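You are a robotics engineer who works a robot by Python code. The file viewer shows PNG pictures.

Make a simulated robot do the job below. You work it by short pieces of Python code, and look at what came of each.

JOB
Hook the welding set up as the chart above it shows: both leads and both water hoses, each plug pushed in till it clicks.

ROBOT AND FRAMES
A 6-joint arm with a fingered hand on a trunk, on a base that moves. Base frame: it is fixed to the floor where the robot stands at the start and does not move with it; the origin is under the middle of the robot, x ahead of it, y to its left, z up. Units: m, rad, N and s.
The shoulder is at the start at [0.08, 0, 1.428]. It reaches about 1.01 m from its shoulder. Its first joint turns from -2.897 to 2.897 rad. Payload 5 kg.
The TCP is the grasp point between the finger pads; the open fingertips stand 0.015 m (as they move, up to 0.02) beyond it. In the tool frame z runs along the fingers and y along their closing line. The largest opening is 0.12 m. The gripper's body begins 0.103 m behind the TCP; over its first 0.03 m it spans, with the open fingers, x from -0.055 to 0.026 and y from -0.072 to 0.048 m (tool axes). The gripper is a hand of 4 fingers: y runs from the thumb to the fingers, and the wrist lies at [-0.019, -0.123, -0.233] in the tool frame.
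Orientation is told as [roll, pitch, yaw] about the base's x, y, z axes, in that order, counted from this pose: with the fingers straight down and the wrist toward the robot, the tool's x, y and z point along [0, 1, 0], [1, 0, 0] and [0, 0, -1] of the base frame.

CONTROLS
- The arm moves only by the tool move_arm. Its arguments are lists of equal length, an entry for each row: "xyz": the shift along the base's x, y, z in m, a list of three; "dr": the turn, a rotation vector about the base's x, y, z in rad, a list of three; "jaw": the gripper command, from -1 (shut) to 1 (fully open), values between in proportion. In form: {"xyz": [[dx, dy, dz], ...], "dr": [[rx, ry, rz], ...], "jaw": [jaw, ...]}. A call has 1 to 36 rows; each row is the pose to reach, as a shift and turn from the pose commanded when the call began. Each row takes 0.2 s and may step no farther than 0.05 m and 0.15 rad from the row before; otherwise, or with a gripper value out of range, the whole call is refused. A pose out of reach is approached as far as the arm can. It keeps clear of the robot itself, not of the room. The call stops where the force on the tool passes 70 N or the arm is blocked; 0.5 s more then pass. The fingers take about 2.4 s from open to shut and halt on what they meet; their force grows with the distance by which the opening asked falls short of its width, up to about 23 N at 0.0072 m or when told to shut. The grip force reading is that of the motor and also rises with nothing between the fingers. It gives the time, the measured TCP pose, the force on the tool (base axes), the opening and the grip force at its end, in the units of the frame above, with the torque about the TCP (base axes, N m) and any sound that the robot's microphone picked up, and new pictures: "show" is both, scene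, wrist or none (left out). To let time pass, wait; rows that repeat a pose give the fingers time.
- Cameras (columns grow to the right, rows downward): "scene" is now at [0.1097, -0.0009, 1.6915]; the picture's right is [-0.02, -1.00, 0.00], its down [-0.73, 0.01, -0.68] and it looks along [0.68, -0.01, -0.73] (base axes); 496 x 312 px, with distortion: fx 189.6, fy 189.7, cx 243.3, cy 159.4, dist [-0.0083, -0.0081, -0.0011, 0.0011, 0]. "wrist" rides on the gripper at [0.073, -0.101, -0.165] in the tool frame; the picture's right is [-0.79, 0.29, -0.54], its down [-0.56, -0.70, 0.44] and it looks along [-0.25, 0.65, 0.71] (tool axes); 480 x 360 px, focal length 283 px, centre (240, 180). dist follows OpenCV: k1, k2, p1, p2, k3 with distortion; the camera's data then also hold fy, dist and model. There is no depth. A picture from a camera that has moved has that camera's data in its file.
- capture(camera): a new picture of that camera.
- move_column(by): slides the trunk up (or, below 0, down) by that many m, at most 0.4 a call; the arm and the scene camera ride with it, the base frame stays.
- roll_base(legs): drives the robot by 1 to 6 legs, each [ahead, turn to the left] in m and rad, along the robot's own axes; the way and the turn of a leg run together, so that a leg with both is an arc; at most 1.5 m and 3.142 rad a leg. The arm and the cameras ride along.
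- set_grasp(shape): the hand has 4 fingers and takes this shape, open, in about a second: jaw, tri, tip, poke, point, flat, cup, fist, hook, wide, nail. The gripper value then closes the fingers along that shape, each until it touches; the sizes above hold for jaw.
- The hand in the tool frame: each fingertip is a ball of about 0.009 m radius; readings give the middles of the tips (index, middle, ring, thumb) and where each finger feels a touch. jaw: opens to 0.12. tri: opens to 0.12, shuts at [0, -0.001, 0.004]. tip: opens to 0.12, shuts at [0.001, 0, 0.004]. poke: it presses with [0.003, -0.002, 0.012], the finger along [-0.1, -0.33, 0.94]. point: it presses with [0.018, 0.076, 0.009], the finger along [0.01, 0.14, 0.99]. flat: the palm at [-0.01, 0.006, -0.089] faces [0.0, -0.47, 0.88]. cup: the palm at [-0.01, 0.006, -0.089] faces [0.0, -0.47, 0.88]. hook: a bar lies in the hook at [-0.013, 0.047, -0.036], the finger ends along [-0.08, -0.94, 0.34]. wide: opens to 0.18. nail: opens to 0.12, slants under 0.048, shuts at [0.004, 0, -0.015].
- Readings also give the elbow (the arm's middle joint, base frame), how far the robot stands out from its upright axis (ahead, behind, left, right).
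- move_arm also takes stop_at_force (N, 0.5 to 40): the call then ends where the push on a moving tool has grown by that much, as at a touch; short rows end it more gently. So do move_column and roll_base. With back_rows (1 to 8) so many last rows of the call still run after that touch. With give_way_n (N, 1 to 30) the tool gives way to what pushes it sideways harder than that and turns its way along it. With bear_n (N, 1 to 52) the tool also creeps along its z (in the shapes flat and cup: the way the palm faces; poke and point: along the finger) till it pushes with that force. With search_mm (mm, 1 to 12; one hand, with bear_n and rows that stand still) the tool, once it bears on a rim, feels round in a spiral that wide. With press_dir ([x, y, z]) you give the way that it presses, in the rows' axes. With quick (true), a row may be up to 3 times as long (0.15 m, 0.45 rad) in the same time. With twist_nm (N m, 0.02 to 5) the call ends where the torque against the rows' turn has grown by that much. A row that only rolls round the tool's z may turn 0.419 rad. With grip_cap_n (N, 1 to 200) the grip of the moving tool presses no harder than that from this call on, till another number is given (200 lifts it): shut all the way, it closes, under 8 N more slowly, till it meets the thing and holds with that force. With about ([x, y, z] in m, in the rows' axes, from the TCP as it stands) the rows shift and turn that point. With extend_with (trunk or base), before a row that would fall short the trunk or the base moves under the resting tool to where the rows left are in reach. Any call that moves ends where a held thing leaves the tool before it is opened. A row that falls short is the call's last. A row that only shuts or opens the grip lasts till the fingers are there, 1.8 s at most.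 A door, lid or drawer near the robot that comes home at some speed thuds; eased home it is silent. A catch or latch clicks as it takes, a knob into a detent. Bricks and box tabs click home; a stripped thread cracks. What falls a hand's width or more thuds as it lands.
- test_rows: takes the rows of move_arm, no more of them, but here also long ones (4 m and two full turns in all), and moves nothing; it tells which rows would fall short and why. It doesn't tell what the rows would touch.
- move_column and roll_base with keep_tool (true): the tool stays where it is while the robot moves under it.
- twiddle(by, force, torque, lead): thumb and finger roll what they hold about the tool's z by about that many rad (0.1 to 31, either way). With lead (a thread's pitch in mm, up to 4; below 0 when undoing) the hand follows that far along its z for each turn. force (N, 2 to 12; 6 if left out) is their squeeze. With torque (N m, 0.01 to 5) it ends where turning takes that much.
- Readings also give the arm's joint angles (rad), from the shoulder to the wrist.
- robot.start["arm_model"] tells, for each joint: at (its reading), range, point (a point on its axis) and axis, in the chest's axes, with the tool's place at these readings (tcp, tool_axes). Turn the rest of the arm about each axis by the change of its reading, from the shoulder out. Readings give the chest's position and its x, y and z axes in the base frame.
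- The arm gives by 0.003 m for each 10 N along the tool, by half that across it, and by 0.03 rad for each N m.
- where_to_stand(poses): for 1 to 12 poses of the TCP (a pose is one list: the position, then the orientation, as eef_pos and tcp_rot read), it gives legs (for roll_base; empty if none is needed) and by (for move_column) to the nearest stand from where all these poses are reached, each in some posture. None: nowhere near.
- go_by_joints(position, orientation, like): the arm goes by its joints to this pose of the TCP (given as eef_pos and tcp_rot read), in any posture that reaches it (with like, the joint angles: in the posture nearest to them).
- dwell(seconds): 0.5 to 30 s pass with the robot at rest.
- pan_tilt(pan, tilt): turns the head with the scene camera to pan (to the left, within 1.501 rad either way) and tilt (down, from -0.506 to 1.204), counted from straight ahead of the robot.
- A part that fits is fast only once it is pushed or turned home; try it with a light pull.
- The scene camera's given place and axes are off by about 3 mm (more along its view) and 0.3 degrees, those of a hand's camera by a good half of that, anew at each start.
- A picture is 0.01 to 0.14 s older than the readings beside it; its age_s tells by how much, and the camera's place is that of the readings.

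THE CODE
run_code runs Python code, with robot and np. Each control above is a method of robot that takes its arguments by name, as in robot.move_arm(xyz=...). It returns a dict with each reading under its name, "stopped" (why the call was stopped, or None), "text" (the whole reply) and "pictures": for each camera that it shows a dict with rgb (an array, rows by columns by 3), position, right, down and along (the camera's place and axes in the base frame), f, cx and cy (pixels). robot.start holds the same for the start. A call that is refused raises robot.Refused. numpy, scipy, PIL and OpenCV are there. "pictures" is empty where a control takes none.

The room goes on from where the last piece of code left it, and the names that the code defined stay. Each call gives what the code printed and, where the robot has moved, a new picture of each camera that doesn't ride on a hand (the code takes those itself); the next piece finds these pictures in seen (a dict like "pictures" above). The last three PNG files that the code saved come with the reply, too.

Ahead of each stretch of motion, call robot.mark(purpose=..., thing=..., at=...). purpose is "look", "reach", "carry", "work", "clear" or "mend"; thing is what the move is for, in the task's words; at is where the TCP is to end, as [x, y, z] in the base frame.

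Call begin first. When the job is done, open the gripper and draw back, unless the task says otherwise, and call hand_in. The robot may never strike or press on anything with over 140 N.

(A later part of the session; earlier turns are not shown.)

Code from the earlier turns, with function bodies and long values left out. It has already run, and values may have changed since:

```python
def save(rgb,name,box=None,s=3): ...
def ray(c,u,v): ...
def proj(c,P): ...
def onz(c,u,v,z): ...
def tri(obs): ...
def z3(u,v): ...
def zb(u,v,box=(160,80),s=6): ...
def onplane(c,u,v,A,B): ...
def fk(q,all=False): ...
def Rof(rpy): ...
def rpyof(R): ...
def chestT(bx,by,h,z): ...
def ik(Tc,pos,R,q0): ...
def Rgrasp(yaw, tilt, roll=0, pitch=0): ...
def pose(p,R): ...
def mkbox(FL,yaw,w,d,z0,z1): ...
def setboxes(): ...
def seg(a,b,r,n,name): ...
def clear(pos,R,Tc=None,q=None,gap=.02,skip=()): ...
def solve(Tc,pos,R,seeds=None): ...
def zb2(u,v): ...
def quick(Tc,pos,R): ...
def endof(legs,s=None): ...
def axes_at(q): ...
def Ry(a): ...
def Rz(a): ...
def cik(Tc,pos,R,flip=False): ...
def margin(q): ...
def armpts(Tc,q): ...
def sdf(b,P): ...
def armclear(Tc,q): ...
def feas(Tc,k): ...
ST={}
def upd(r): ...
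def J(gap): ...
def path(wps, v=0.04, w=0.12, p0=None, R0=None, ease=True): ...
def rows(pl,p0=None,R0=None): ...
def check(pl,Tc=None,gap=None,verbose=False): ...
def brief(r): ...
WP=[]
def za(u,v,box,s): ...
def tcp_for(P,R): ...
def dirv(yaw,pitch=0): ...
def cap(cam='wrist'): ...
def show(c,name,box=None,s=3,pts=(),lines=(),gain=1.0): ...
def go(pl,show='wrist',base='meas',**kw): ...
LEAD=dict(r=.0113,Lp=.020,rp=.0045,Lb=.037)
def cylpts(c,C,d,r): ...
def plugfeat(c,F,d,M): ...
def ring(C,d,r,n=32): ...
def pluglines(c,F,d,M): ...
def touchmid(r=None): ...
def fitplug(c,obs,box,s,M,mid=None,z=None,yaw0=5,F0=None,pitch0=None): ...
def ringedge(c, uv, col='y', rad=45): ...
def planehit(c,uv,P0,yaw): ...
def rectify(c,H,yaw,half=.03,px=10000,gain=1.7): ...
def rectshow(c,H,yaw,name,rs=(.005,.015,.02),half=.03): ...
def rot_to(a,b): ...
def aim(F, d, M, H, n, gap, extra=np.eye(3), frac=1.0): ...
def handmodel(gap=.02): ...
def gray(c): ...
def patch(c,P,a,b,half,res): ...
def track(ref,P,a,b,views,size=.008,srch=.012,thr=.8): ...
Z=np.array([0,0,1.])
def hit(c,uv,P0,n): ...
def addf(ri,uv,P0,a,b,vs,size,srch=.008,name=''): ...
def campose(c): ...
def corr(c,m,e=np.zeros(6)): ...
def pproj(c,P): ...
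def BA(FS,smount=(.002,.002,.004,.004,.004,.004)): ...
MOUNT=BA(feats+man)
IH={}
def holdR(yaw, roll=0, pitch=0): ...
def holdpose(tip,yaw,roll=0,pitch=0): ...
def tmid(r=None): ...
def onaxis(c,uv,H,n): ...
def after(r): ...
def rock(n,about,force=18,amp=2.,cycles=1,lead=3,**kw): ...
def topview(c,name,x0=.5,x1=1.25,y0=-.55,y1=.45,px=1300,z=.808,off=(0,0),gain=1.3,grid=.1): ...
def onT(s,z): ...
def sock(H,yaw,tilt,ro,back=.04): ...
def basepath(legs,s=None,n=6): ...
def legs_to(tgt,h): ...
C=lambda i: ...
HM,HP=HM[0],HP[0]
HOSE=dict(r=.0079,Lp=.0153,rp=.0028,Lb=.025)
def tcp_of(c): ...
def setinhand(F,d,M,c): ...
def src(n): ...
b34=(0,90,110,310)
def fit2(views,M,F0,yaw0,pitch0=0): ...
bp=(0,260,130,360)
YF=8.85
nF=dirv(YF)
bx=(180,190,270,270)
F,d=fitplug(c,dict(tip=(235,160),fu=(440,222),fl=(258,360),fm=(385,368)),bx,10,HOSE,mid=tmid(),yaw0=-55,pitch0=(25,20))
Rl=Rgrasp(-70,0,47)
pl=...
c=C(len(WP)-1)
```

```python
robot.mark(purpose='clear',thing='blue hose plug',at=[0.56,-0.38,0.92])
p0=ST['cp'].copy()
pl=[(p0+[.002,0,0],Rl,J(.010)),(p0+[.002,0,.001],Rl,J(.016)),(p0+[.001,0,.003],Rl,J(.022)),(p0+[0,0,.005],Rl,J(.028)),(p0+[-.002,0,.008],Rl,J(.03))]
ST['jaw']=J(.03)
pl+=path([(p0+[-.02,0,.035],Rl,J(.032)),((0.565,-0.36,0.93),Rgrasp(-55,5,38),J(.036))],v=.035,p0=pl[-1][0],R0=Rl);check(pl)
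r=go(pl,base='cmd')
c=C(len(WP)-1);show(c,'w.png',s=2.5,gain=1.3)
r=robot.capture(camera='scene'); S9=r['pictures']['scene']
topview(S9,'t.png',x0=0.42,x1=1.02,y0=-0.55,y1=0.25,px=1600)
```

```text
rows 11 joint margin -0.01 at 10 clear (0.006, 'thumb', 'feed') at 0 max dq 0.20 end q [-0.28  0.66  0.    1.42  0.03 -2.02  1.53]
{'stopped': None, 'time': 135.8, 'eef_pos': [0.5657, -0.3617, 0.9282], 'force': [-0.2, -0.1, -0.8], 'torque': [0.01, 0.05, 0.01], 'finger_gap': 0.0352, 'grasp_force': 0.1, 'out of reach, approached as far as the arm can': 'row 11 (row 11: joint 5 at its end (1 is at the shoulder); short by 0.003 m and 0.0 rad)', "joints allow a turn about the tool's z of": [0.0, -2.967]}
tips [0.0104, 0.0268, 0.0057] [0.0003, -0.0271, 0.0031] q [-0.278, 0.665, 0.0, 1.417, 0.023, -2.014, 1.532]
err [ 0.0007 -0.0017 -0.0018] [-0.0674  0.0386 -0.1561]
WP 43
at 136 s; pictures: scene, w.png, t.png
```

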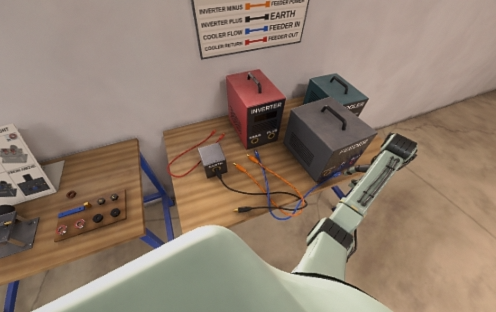

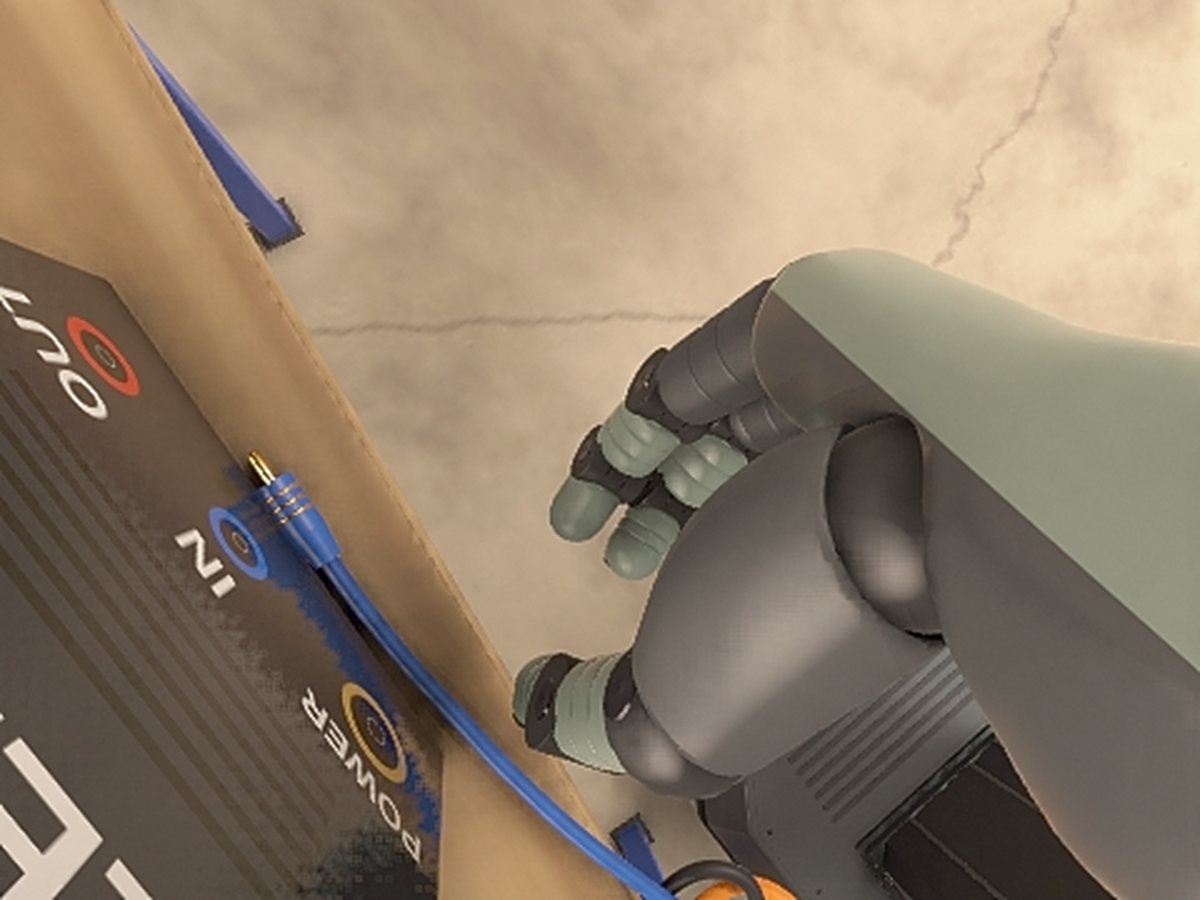

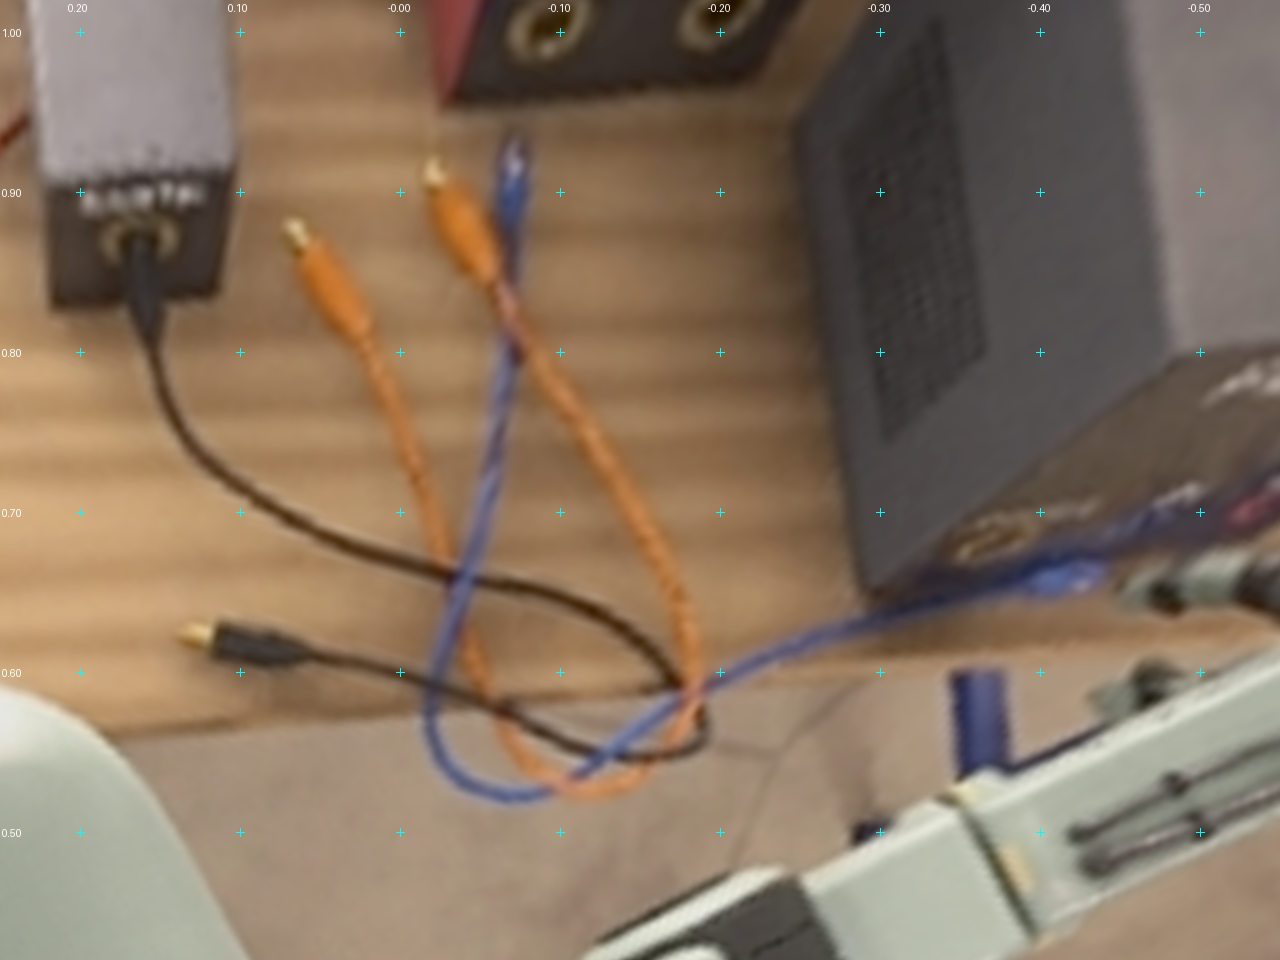

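```python
b=(0,0)
for nm,obs in (('IN',[(C(42),531,768),(C(43),240,543)]),('OUT',[(C(42),290,561),(C(43),104,356)]),('POWER',[(C(43),375,733)])):
    ex={'IN':[(C(38),*za(243,252,(20,310),5))],'OUT':[(C(39),*za(254,238,(0,310),6))],'POWER':[(C(35),*za(35,388,bp,8)),(C(34),*za(246,728,b34,5))]}[nm]
    print(nm,tri([(c_,*za(u,v,b,2.5)) for c_,u,v in obs]+ex))
robot.mark(purpose='reach',thing='orange lead plug',at=[0.864,-0.048,0.82])
ST['jaw']=J(.036)
pl=path([((0.575,-0.28,0.93),Rgrasp(-25,8,18),J(.036)),((0.70,-0.13,0.94),Rgrasp(12,12,-2),J(.036)),((0.845,-0.055,0.895),Rgrasp(27,12,-8),J(.036))],v=.04,w=.13);check(pl)
```

```text
IN (array([ 0.6655, -0.4119,  0.8583]), [0.0006, 0.0007, 0.0006])
OUT (array([ 0.6766, -0.4865,  0.8598]), [0.0008, 0.0007, 0.0006])
POWER (array([ 0.6525, -0.3295,  0.8602]), [0.0007, 0.0006, 0.0002])
rows 17 joint margin -0.01 at 1 clear (0.029, 'index', 'feed') at 8 max dq 0.10 end q [-1.12  0.38  0.    1.64 -0.46 -1.35  0.87]
at 136 s; pictures: none, as the robot has not moved
```

```python
HI=np.array([.665,-.412,.8592]);HO=np.array([.6765,-.4865,.860]);HPW=np.array([.6522,-.3297,.8602])
pl=path([((0.572,-0.30,0.908),Rgrasp(-28,8,22),J(.036)),((0.68,-0.14,0.93),Rgrasp(10,12,0),J(.036)),((0.845,-0.055,0.895),Rgrasp(27,12,-8),J(.036))],v=.04,w=.13);check(pl)
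r=go(pl)
c=C(len(WP)-1);show(c,'w.png',s=2.5,gain=1.3)
```

```text
rows 17 joint margin -0.00 at 0 clear (0.029, 'index', 'feed') at 8 max dq 0.10 end q [-1.12  0.38  0.    1.64 -0.46 -1.35  0.87]
{'stopped': None, 'time': 139.6, 'eef_pos': [0.8464, -0.0539, 0.8943], 'force': [-0.1, 0.1, -0.5], 'torque': [0.02, 0.0, -0.02], 'finger_gap': 0.0352, 'grasp_force': 0.2, "joints allow a turn about the tool's z of": [2.094, -3.316]}
tips [0.0104, 0.0268, 0.0057] [0.0003, -0.0271, 0.0031] q [-1.114, 0.384, 0.0, 1.635, -0.456, -1.342, 0.866]
err [ 0.0014  0.0011 -0.0007] [-0.0296 -0.1147  0.3309]
WP 44
at 140 s; pictures: scene, w.png
```

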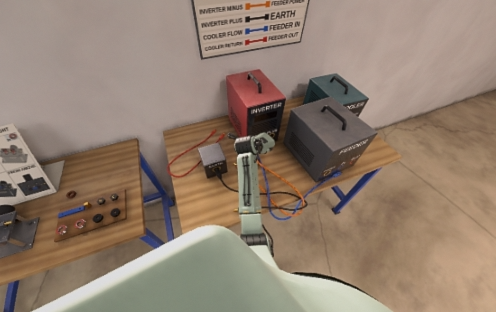

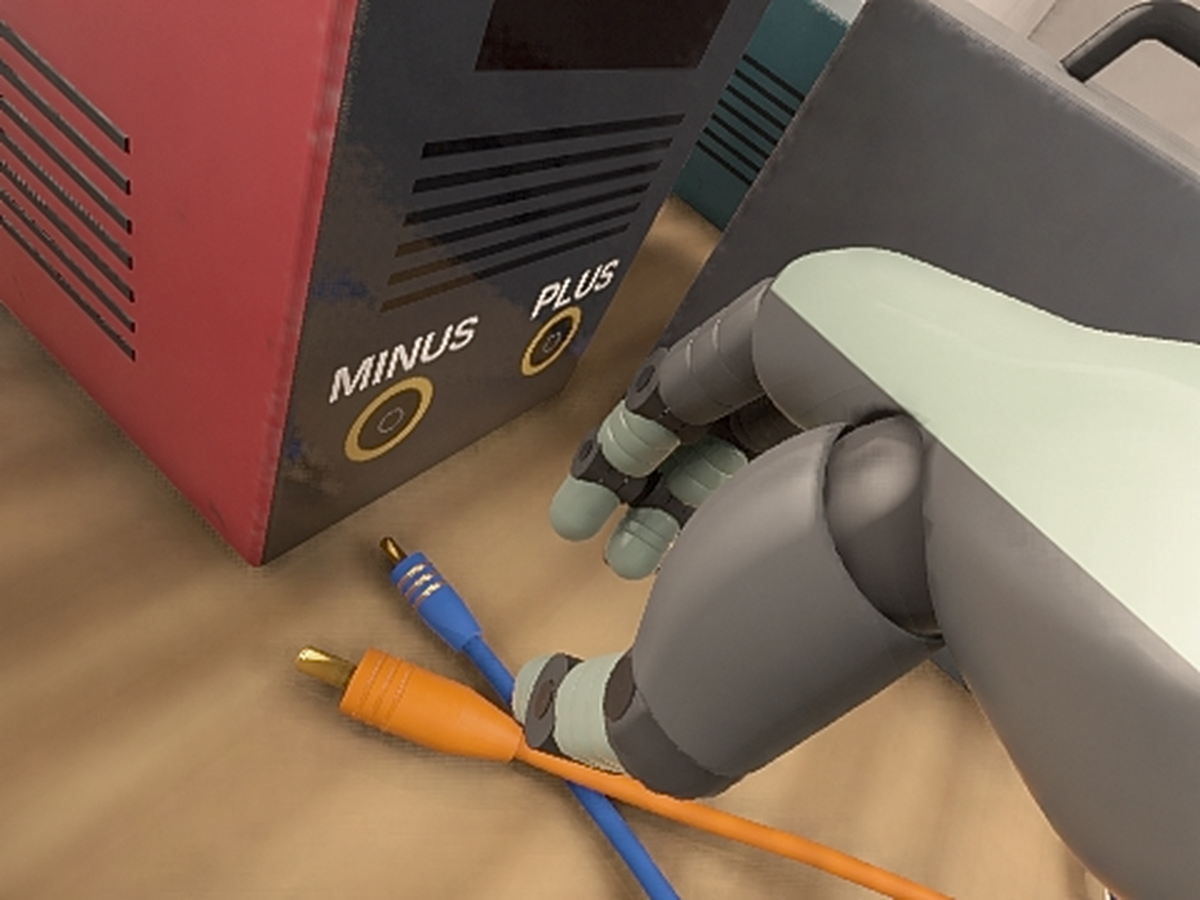

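```python
c=C(44);bx=(105,205,235,325)
show(c,'a.png',box=bx,s=8,gain=1.2)
print('MINUS',planehit(c,za(390,419,b,2.5),HM,5.3),HM,'PLUS',planehit(c,za(551,342,b,2.5),HM,5.3),HP)
```

```text
MINUS [ 0.9531 -0.0721  0.8539] [ 0.953  -0.0706  0.8577] PLUS [ 0.9625 -0.1729  0.8537] [ 0.9627 -0.1713  0.8572]
at 140 s; pictures: a.png
```

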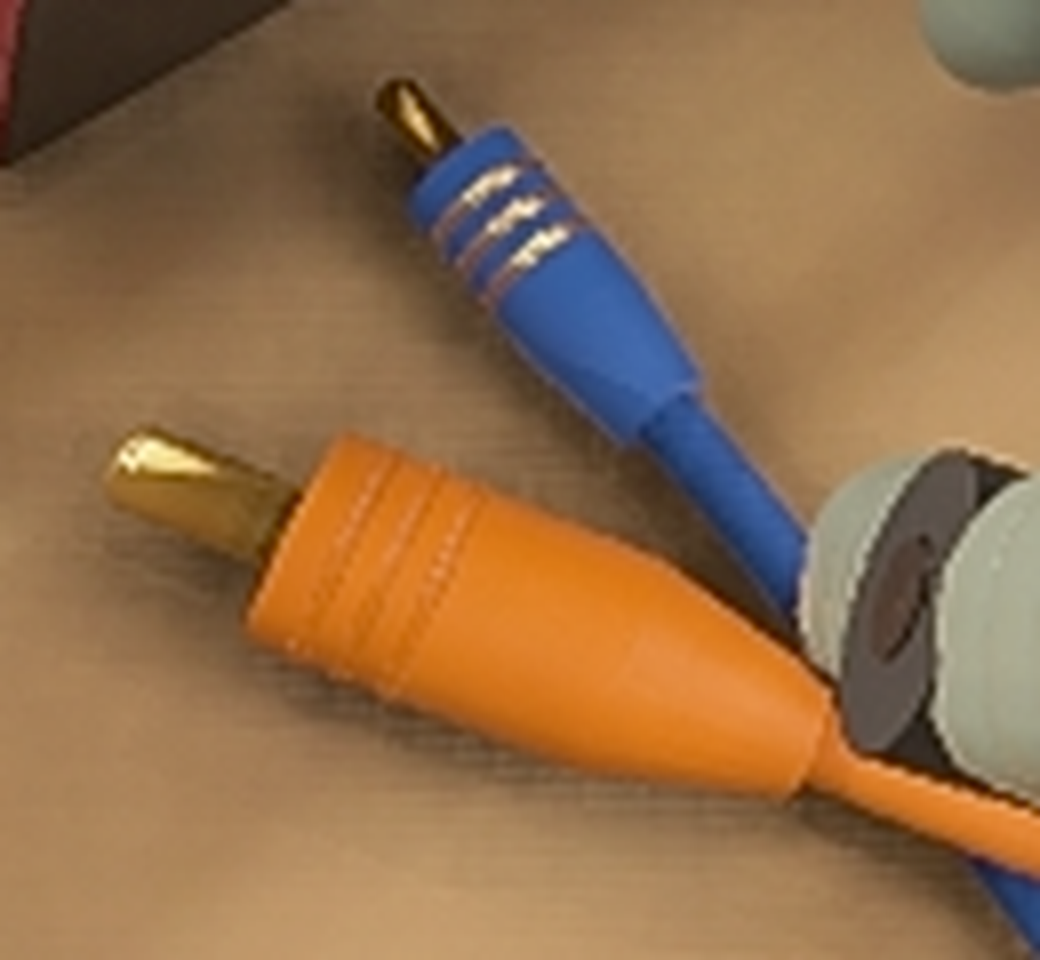

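```python
Fo,do=fitplug(c,dict(tip=(115,455),fu=(345,435),fl=(245,628),ru=(660,562),rl=(565,770)),bx,8,LEAD,z=.8115,yaw0=27)
Fb,db=fitplug(c,dict(tip=(392,84),fu=(508,127),fl=(408,205)),bx,8,HOSE,z=.808,yaw0=0)
show(c,'a.png',box=bx,s=8,gain=1.2,lines=list(pluglines(c,Fo,do,LEAD))+list(pluglines(c,Fb,db,HOSE)))
hose=[onz(c,*za(*p,bx,8),.8045) for p in [(665,412),(800,580),(1010,890)]];print(hose)
yo=np.degrees(np.arctan2(do[1],do[0]))
for back in (.034,.038,.042):
    R=Rgrasp(yo,10,-6);P=Fo-do*back;pg=P-R@np.array([0,0,.004]);pg[2]=.8195
    for nm,t in (('idx',[.0105,.0245,.005]),('mid',[-.0115,.0245,.005]),('th',[0,-.0245,.003])):
        w=pg+R@np.array(t);v=w-Fb;print(back,nm,w,'to blue axis: along %.4f lateral %.4f'%(v@db,v@np.cross(Z,db)))
```

```text
F [ 0.8884 -0.0209  0.8114] yaw 29.3 pitch 0.1 sd [0.0002 0.0003 0.0005 0.6478 0.9806] res [ 0.5 -0.2  0.3 -1.8 -1.   1.7 -0.2  0.1  0.6  0.  -0.2  0.1]
F [ 0.9165 -0.0647  0.808 ] yaw -1.2 pitch -0.1 sd [0.0004 0.0005 0.0005 1.9431 0.9837] res [-0.3 -0.6  0.8 -0.3 -0.5  0.7 -0.1 -0.1]
[array([ 0.8769, -0.0668,  0.8045]), array([ 0.851 , -0.0663,  0.8045]), array([ 0.8096, -0.0617,  0.8045])]
0.034 idx [ 0.8797 -0.0536  0.819 ] to blue axis: along -0.0370 lateral 0.0104
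0.034 mid [ 0.861  -0.0645  0.8152] to blue axis: along -0.0555 lateral -0.0010
0.034 th [ 0.8466 -0.0163  0.814 ] to blue axis: along -0.0709 lateral 0.0470
0.038 idx [ 0.8762 -0.0555  0.819 ] to blue axis: along -0.0405 lateral 0.0083
0.038 mid [ 0.8575 -0.0665  0.8152] to blue axis: along -0.0589 lateral -0.0030
0.038 th [ 0.8431 -0.0182  0.814 ] to blue axis: along -0.0744 lateral 0.0450
0.042 idx [ 0.8728 -0.0575  0.819 ] to blue axis: along -0.0439 lateral 0.0063
0.042 mid [ 0.8541 -0.0684  0.8152] to blue axis: along -0.0624 lateral -0.0050
0.042 th [ 0.8396 -0.0202  0.814 ] to blue axis: along -0.0778 lateral 0.0429
at 140 s; pictures: a.png
```

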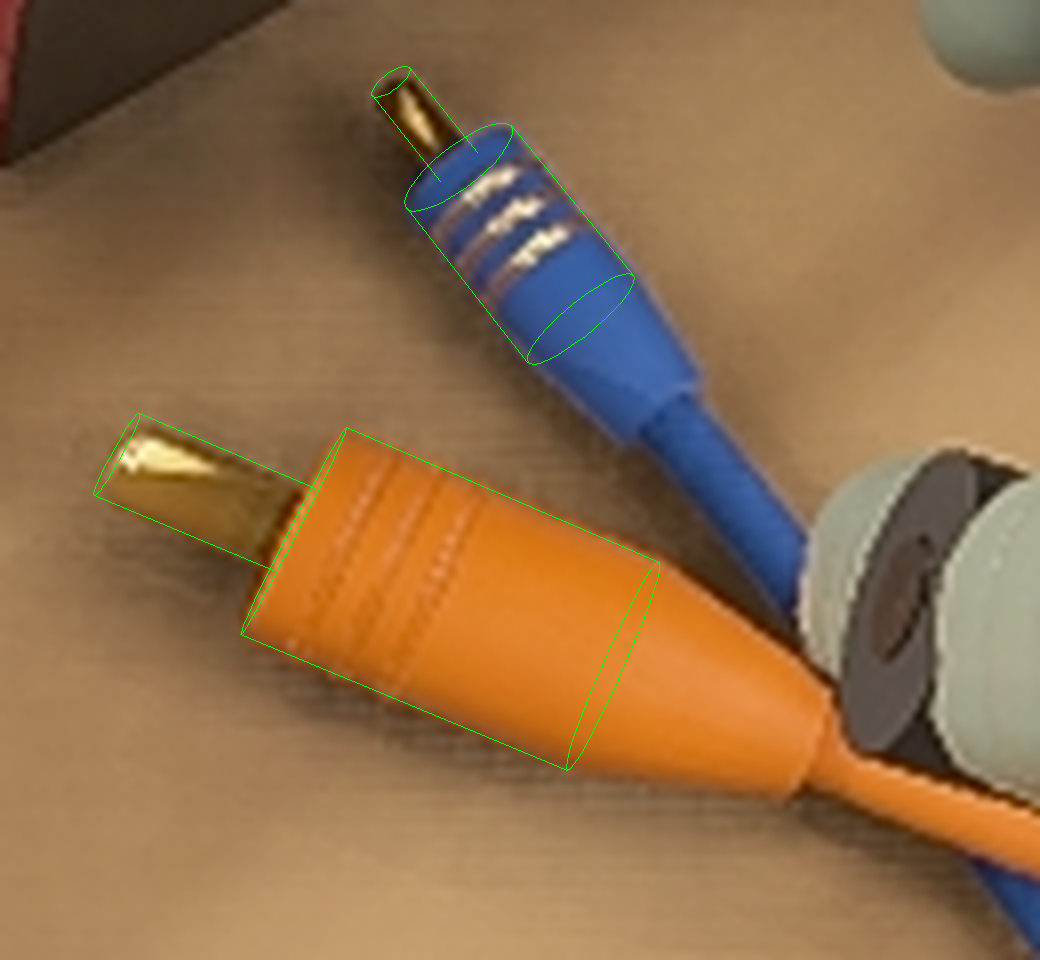

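```python
p_,R_=tcp_of(WP[44]);T=[np.array(t) for t in ST['r']['fingertips']]
L=[]
for t in (T[0],T[1],T[3]):
    P=p_+R_@t;v=P-c['position'];L.append(ring(P,v/np.linalg.norm(v),.009))
show(c,'a.png',box=(190,170,290,310),s=7,gain=1.2,lines=L);print(MOUNT)
```

```text
[ 0.0004  0.0004  0.0017 -0.0011  0.0013 -0.0014]
at 140 s; pictures: a.png
```

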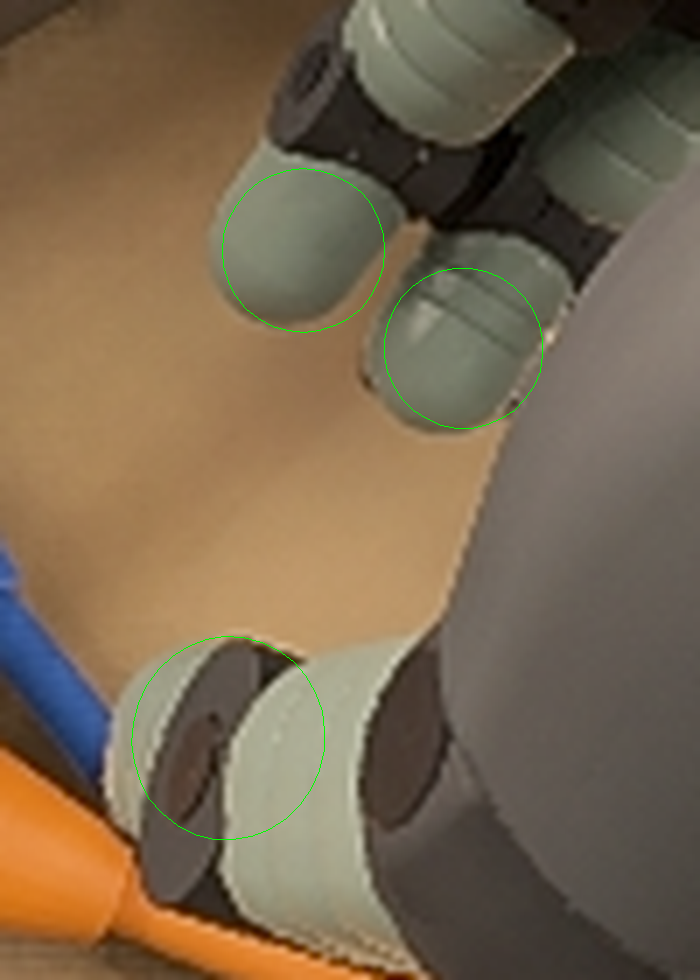

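```python
R=Rgrasp(yo,4,-3);P=Fo-do*.042;lf=np.cross(Z,do);lf[2]=0
pg=P-R@np.array([0.001,0,.004])
A=pg+lf*.004;A[2]=.828;B=pg+lf*.013;B[2]=.823;Cc=pg+lf*.019;Cc[2]=.8175
pl=path([(A+Z*.025,R,J(.036)),(A,R,J(.036))],v=.025)
pl+=[((A+B)/2,R,J(.036)),(B,R,J(.036)),((B+Cc)/2,R,J(.036)),(Cc,R,J(.036))];check(pl)
r=go(pl)
c=C(len(WP)-1);show(c,'w.png',box=(130,160,310,320),s=6,gain=1.2)
```

```text
rows 9 joint margin 0.61 at 2 clear (0.046, 'knuck', 'table') at 8 max dq 0.08 end q [-1.17  0.4   0.    1.43 -0.5  -1.33  0.9 ]
{'stopped': None, 'time': 141.8, 'eef_pos': [0.8397, -0.0279, 0.8189], 'force': [1.0, -0.5, 1.1], 'torque': [-0.01, -0.03, 0.01], 'finger_gap': 0.0355, 'grasp_force': 0.1, 'touch': [[0.0114, 0.0202, 0.0069], None, None, None], "joints allow a turn about the tool's z of": [1.396, -2.443]}
tips [0.0104, 0.0268, 0.0057] [0.0003, -0.0271, 0.0031] q [-1.166, 0.405, 0.0, 1.433, -0.496, -1.335, 0.902]
err [-0.0015 -0.0026  0.0014] [ 0.1011 -0.0214 -0.2861]
WP 45
at 142 s; pictures: scene, w.png
```

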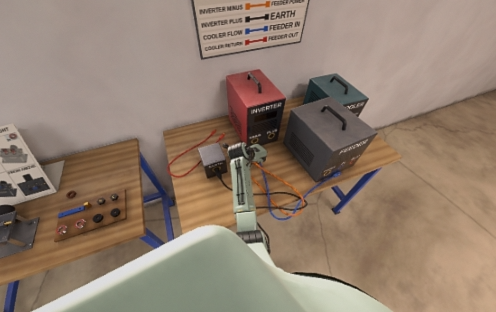

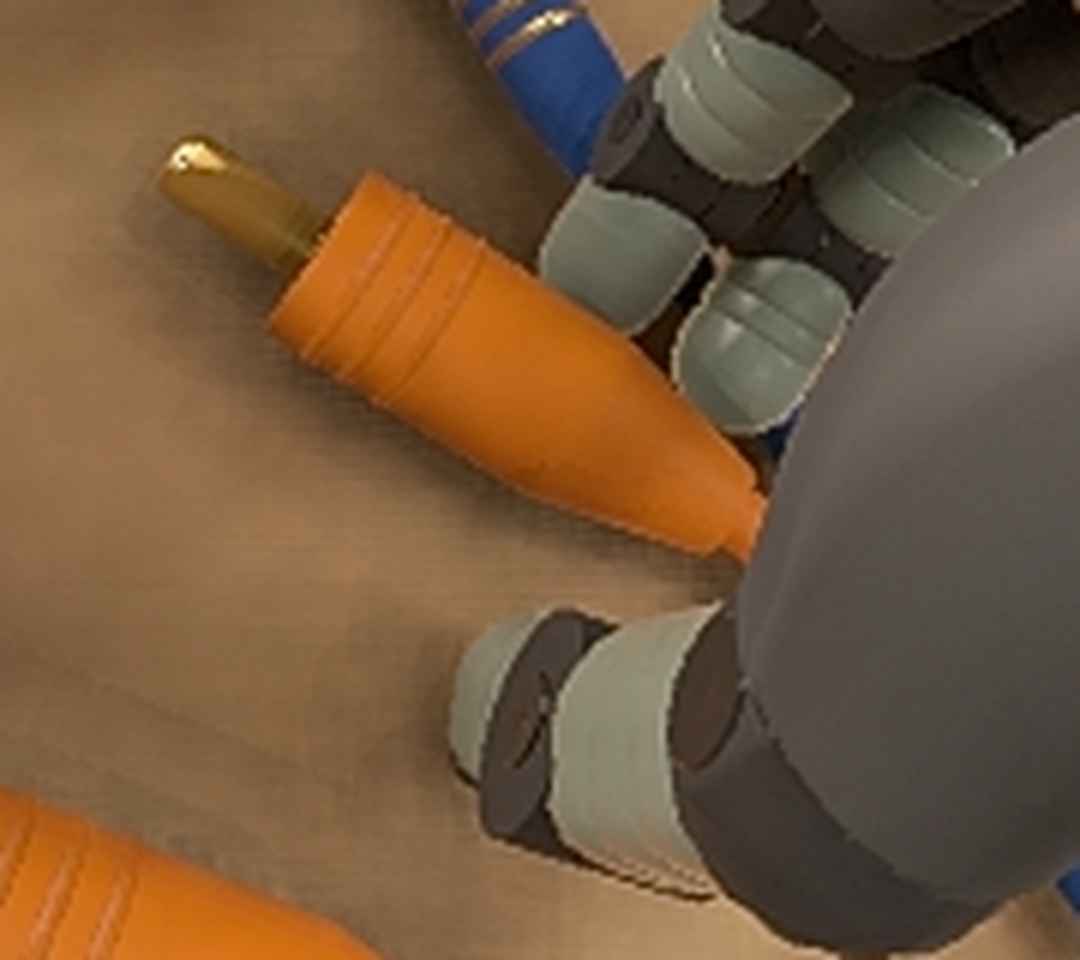

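```python
p1=ST['cp']-Z*.002-lf*.001
r=go([(p1,R,J(.033))]+[(p1,R,-1.)]*4,base='cmd')
c=C(len(WP)-1);bx=(130,160,310,320);show(c,'w.png',box=bx,s=6,gain=1.2);print(ST['r']['fingertips'])
```

```text
{'stopped': None, 'time': 143.2, 'eef_pos': [0.8422, -0.0283, 0.8154], 'force': [-1.0, -0.8, 2.7], 'mean force': [-0.39, -0.79, 2.51], 'torque': [-0.03, -0.02, -0.03], 'finger_gap': 0.0206, 'grasp_force': 22.8, 'touch': [[0.0105, 0.0156, 0.0064], [-0.0103, 0.01, 0.0038], None, [0.0023, -0.0058, 0.0044]], "joints allow a turn about the tool's z of": [1.222, -2.443]}
tips [0.011, 0.021, 0.0057] [0.0022, -0.0131, 0.0009] q [-1.164, 0.405, 0.0, 1.428, -0.496, -1.332, 0.904]
err [ 0.0005 -0.0021 -0.0001] [ 0.1065 -0.1494 -0.452 ]
WP 46
[[0.011, 0.021, 0.0057], [-0.012, 0.0165, 0.0026], [-0.0338, -0.007, -0.0768], [0.0022, -0.0131, 0.0009]]
at 143 s; pictures: scene, w.png
```

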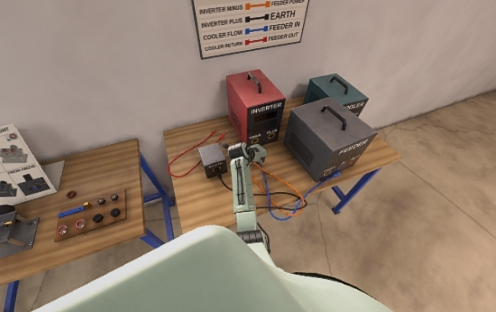

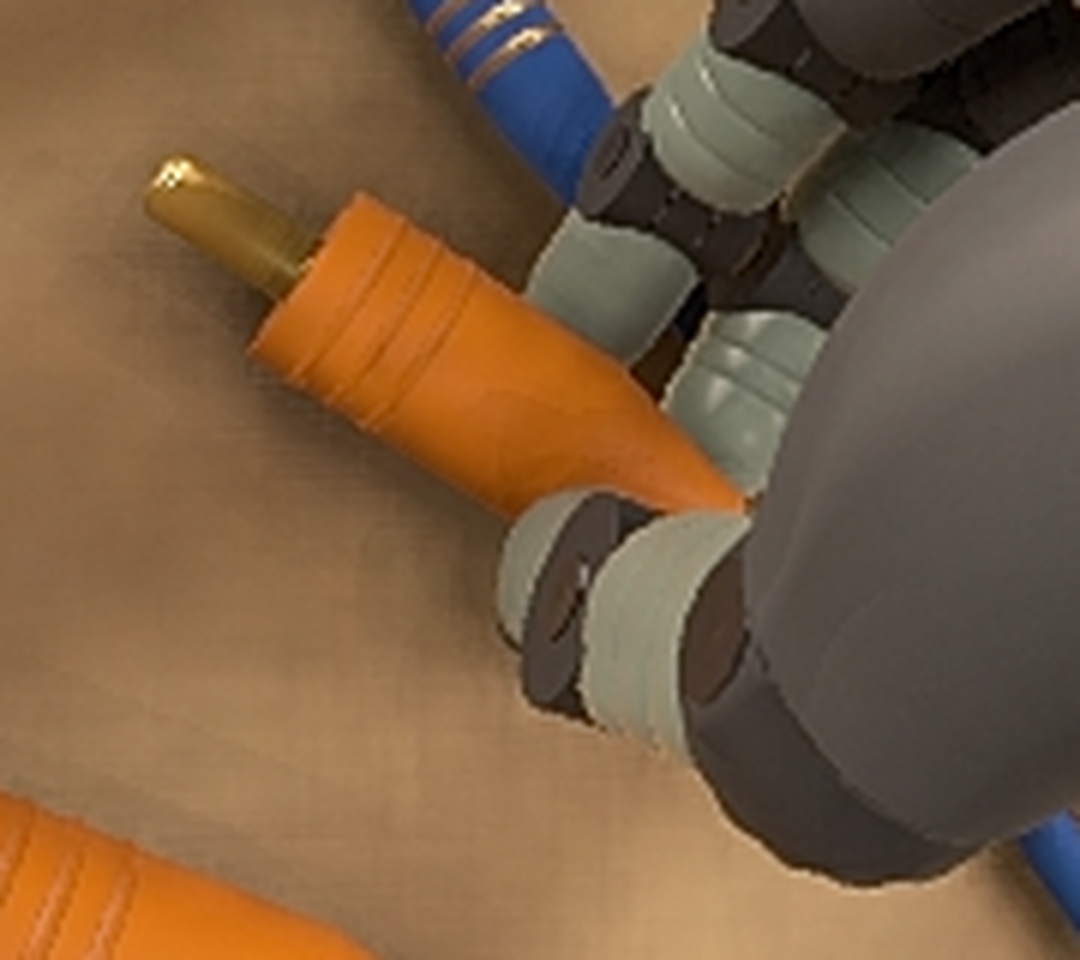

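```python
F,d=fitplug(c,dict(tip=(155,172),fu=(362,193),fl=(247,352),ru=(628,372)),bx,6,LEAD,z=.8118,yaw0=27)
setinhand(F,d,LEAD,c)
robot.mark(purpose='carry',thing='orange lead plug to FEEDER POWER',at=[0.61,-0.337,0.866])
w=[((0.815,-0.045,0.87),holdR(30,-3,8),-1),((0.74,-0.115,0.94),holdR(36,-3,14),-1),((0.64,-0.205,0.965),holdR(38,-3,12),-1)]
pl=path(w,v=.03);check(pl)
r=go(pl)
c=C(len(WP)-1);show(c,'w.png',s=2.5,gain=1.3)
r=robot.capture(camera='scene'); S9=r['pictures']['scene']
show(S9,'b.png',box=(210,150,360,255),s=8,gain=1.2)
```

```text
F [ 0.8834 -0.009   0.8124] yaw 23.6 pitch -1.0 sd [0.0002 0.0004 0.0005 0.8366 0.9452] res [ 1.9  0.6  0.3 -0.1  0.2  0.7 -3.  -0.8  1.3 -1. ]
in hand F [0.0469 0.0028 0.0075] d [0.9915 0.0911 0.0931] tilt 5.4 skew -5.2
rows 13 joint margin 0.41 at 12 clear (0.016, 'middle', 'feed') at 12 max dq 0.12 end q [-0.45  0.27  0.    2.05  0.28 -1.59  0.14]
{'stopped': None, 'time': 146.2, 'eef_pos': [0.6376, -0.2045, 0.9658], 'force': [0.6, 0.5, -1.5], 'torque': [0.04, -0.02, -0.02], 'finger_gap': 0.0183, 'grasp_force': 22.8, 'touch': [[0.0115, 0.0148, 0.0052], [-0.0101, 0.0095, 0.0054], None, [0.0019, -0.0065, 0.0045]], "joints allow a turn about the tool's z of": [1.047, -1.571]}
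tips [0.011, 0.021, 0.0057] [0.0011, -0.0133, 0.002] q [-0.447, 0.274, 0.0, 2.054, 0.281, -1.6, 0.138]
err [-0.0024  0.0005  0.0008] [-0.1311  0.1566  0.0332]
WP 47
at 146 s; pictures: scene, w.png, b.png
```

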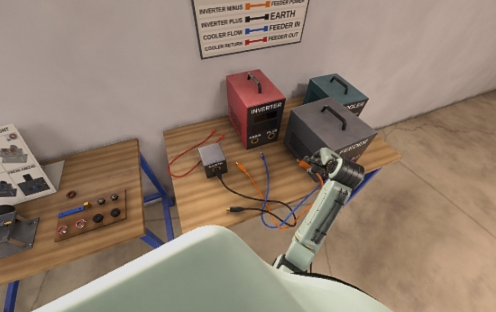

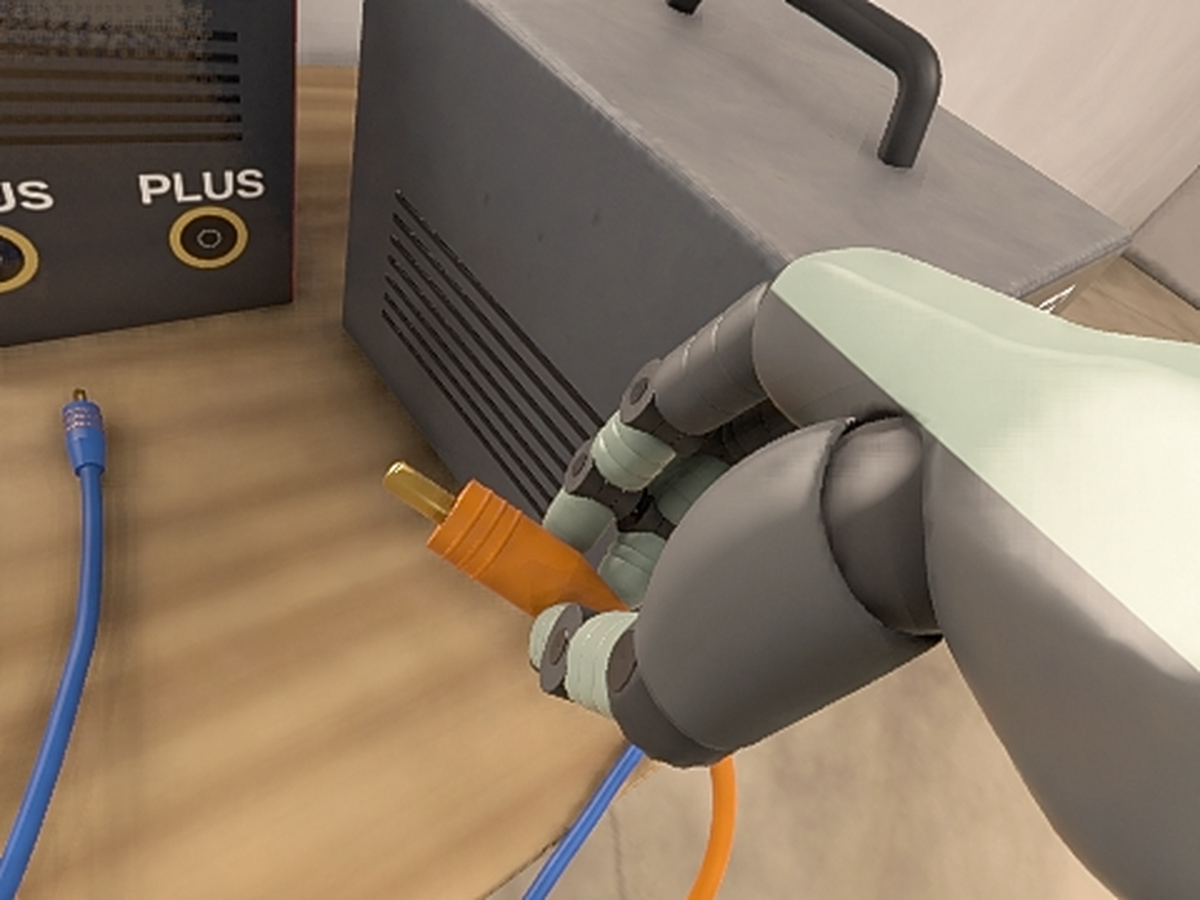

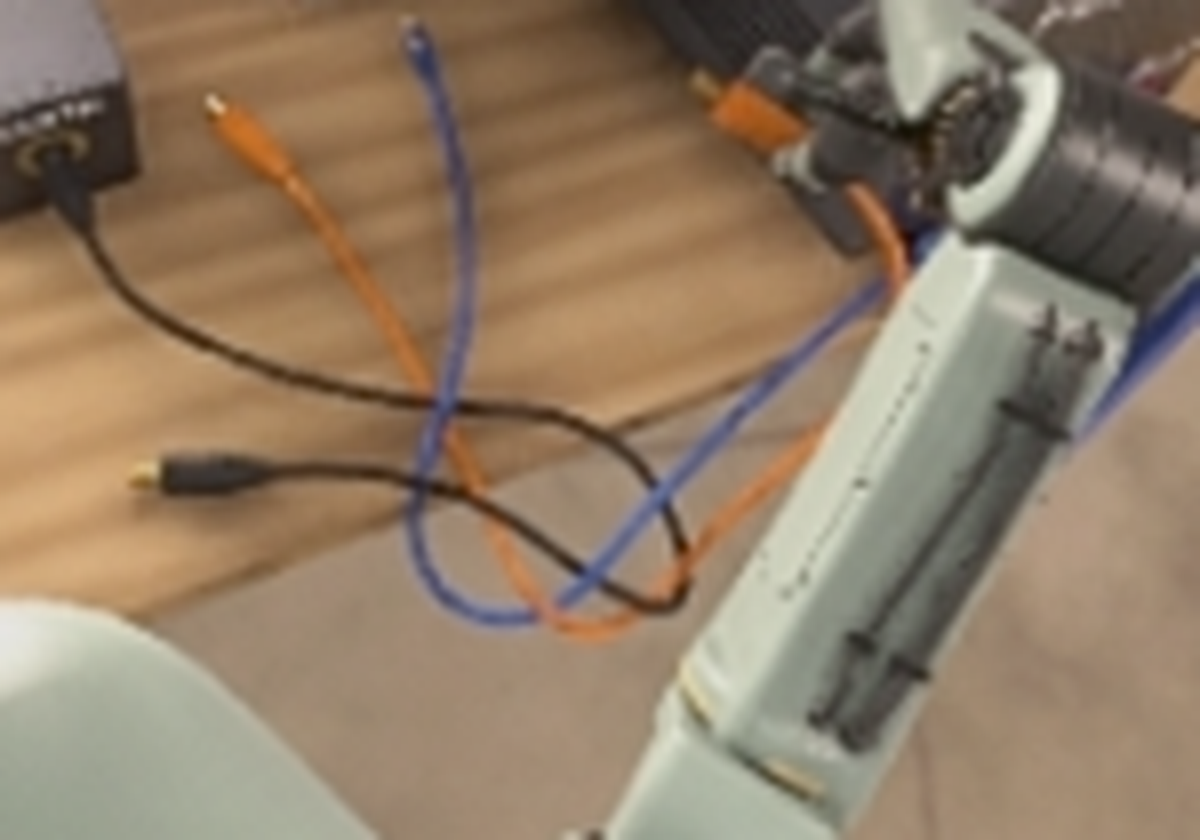

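```python
for ro in (-15,-8,0):
    o=[]
    for g in (.05,.0,-.02-.008):
        p,R=holdpose(HPW-nF*g,YF,ro);q=cik(ST['Tc'],p,R);o+=[round(margin(q),2),clear(p,R,ST['Tc'],q,gap=.028)]
    print(ro,o)
pe,Re=holdpose(HPW-nF*.05,YF,-10)
w=[((0.575,-0.255,0.945),holdR(30,-5,8),-1),((0.535,-0.315,0.895),holdR(17,-8,3),-1),(pe,Re,-1)]
pl=path(w,v=.03);check(pl);print(pe,[ (x[0]+x[1]@(IH['F']+IH['d']*.02)).round(3) for x in pl])
```

```text
-15 [0.73, [(0.096, 'palm', 'feed'), (0.121, 'knuck', 'table')], 0.8, [(0.046, 'palm', 'feed'), (0.104, 'knuck', 'table')], 0.85, [(0.018, 'palm', 'feed'), (0.102, 'knuck', 'table')]]
-8 [0.76, [(0.089, 'cam', 'feed'), (0.117, 'knuck', 'table')], 0.76, [(0.046, 'palm', 'feed'), (0.1, 'knuck', 'table')], 0.76, [(0.018, 'palm', 'feed'), (0.096, 'knuck', 'table')]]
0 [0.61, [(0.071, 'cam', 'feed'), (0.111, 'knuck', 'table')], 0.62, [(0.045, 'cam', 'feed'), (0.094, 'knuck', 'table')], 0.63, [(0.018, 'palm', 'feed'), (0.089, 'knuck', 'table')]]
rows 9 joint margin 0.41 at 0 clear (0.012, 'middle', 'feed') at 0 max dq 0.10 end q [-0.36  0.2   0.    1.82 -0.2  -1.21  0.35]
[ 0.5363 -0.3487  0.8635] [array([ 0.68 , -0.17 ,  0.974]), array([ 0.661, -0.187,  0.968]), array([ 0.642, -0.207,  0.958]), array([ 0.627, -0.229,  0.946]), array([ 0.612, -0.253,  0.929]), array([ 0.601, -0.278,  0.909]), array([ 0.6  , -0.303,  0.888]), array([ 0.602, -0.326,  0.869]), array([ 0.603, -0.337,  0.86 ])]
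at 146 s; pictures: none, as the robot has not moved
```

```python
w=[((0.57,-0.245,0.945),holdR(30,-5,8),-1),((0.533,-0.312,0.895),holdR(17,-8,3),-1),(pe,Re,-1)]
pl=path(w,v=.03);check(pl)
r=go(pl)
c=C(len(WP)-1);show(c,'w.png',s=2.5,gain=1.3)
r=robot.capture(camera='scene'); S9=r['pictures']['scene']
show(S9,'b.png',box=(210,150,360,255),s=8,gain=1.2)
```

```text
rows 9 joint margin 0.41 at 0 clear (0.015, 'middle', 'feed') at 0 max dq 0.10 end q [-0.36  0.2   0.    1.82 -0.2  -1.21  0.35]
{'stopped': None, 'time': 148.6, 'eef_pos': [0.5356, -0.3486, 0.8631], 'force': [0.8, 0.2, -0.6], 'torque': [0.04, -0.02, -0.12], 'finger_gap': 0.0174, 'grasp_force': 23.3, 'touch': [[0.0141, 0.0154, 0.0056], [-0.0076, 0.0078, 0.0073], None, [0.0039, -0.0073, 0.0053]], "joints allow a turn about the tool's z of": [1.571, -2.618]}
tips [0.0131, 0.0203, 0.0047] [0.0028, -0.0134, 0.0028] q [-0.356, 0.197, 0.0, 1.817, -0.197, -1.211, 0.344]
err [-0.0007  0.0001 -0.0004] [-0.0123  0.0626 -0.035 ]
WP 48
at 150 s; pictures: scene, w.png, b.png
```

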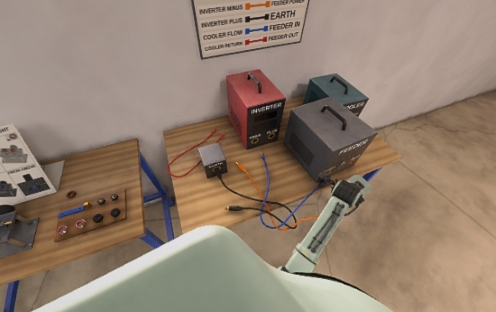

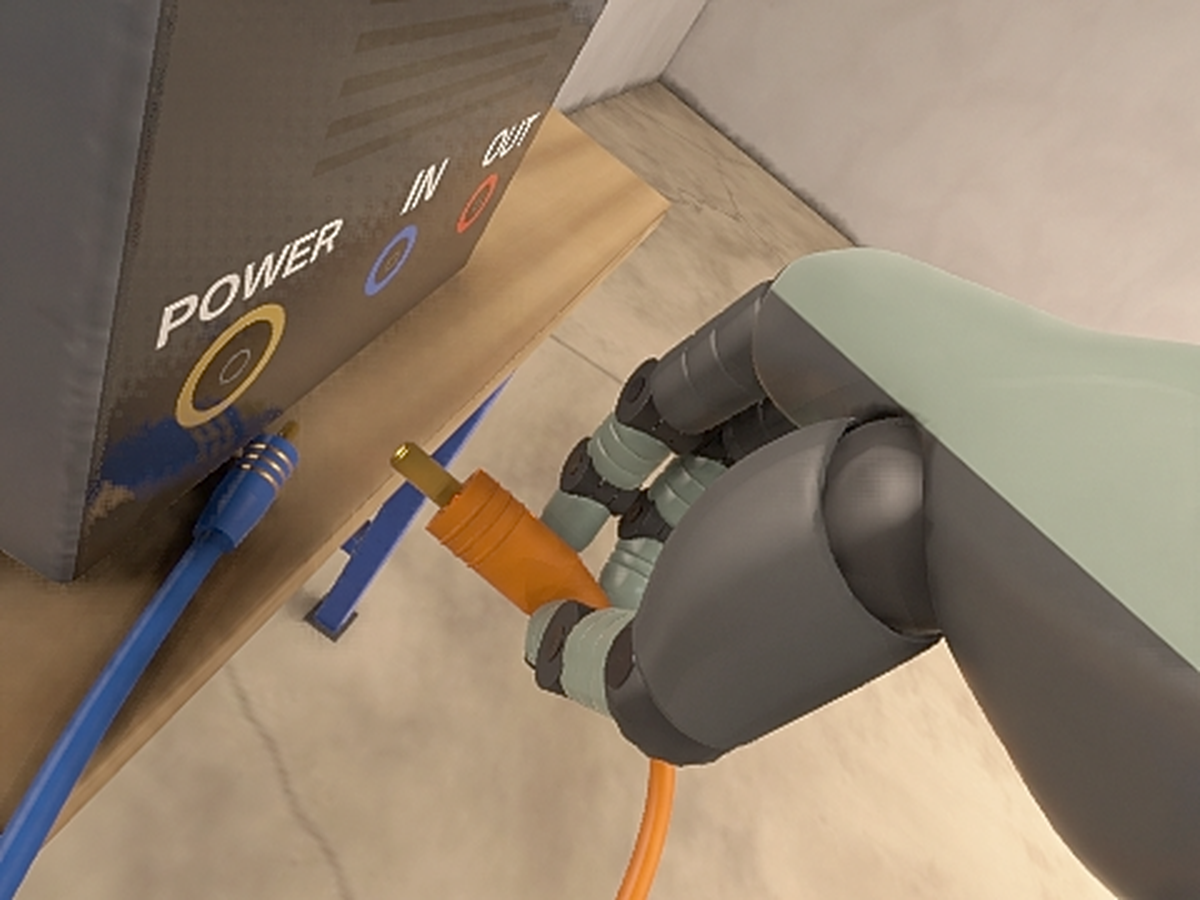

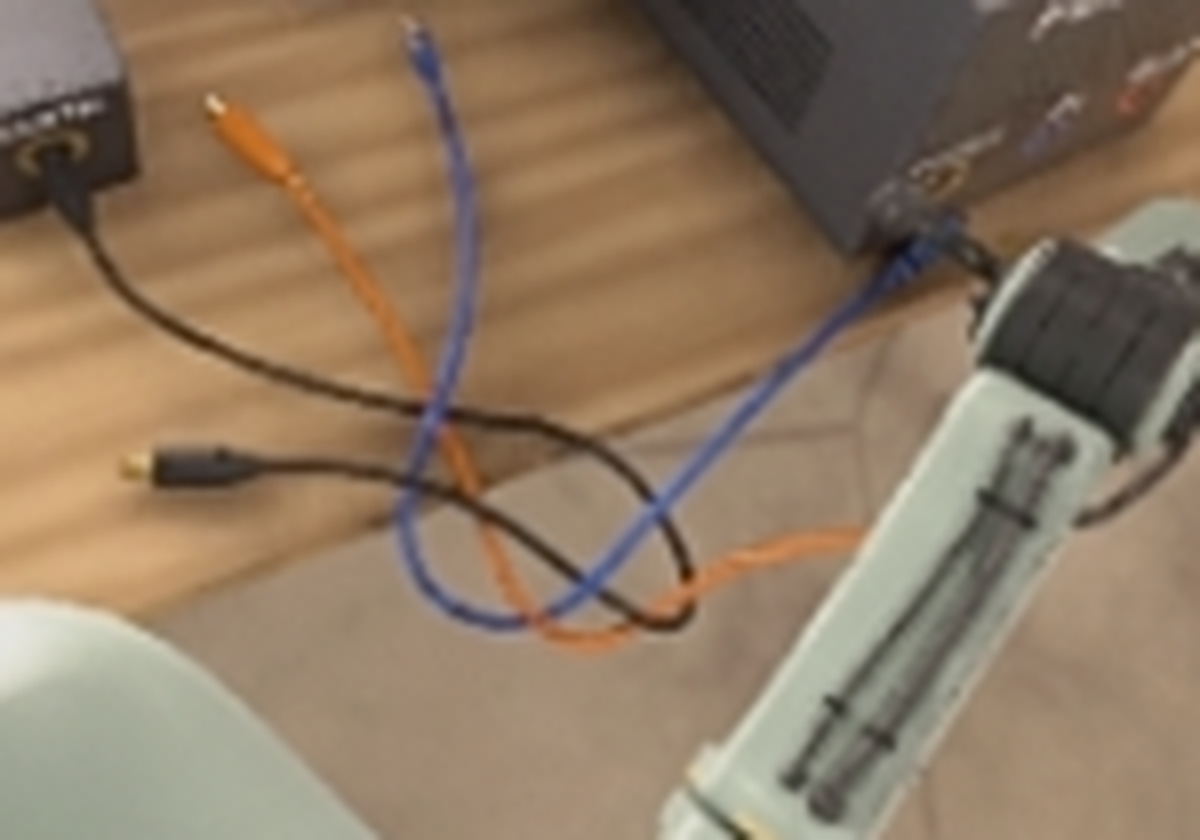

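```python
c=cap('wrist');c=C(len(WP)-1);bx=(60,110,260,260)
show(c,'a.png',box=bx,s=7,gain=1.2)
rectshow(c,HPW,YF,'b.png',rs=(.005,.0155,.0205))
```

```text
WP 49
at 154 s; pictures: a.png, b.png
```

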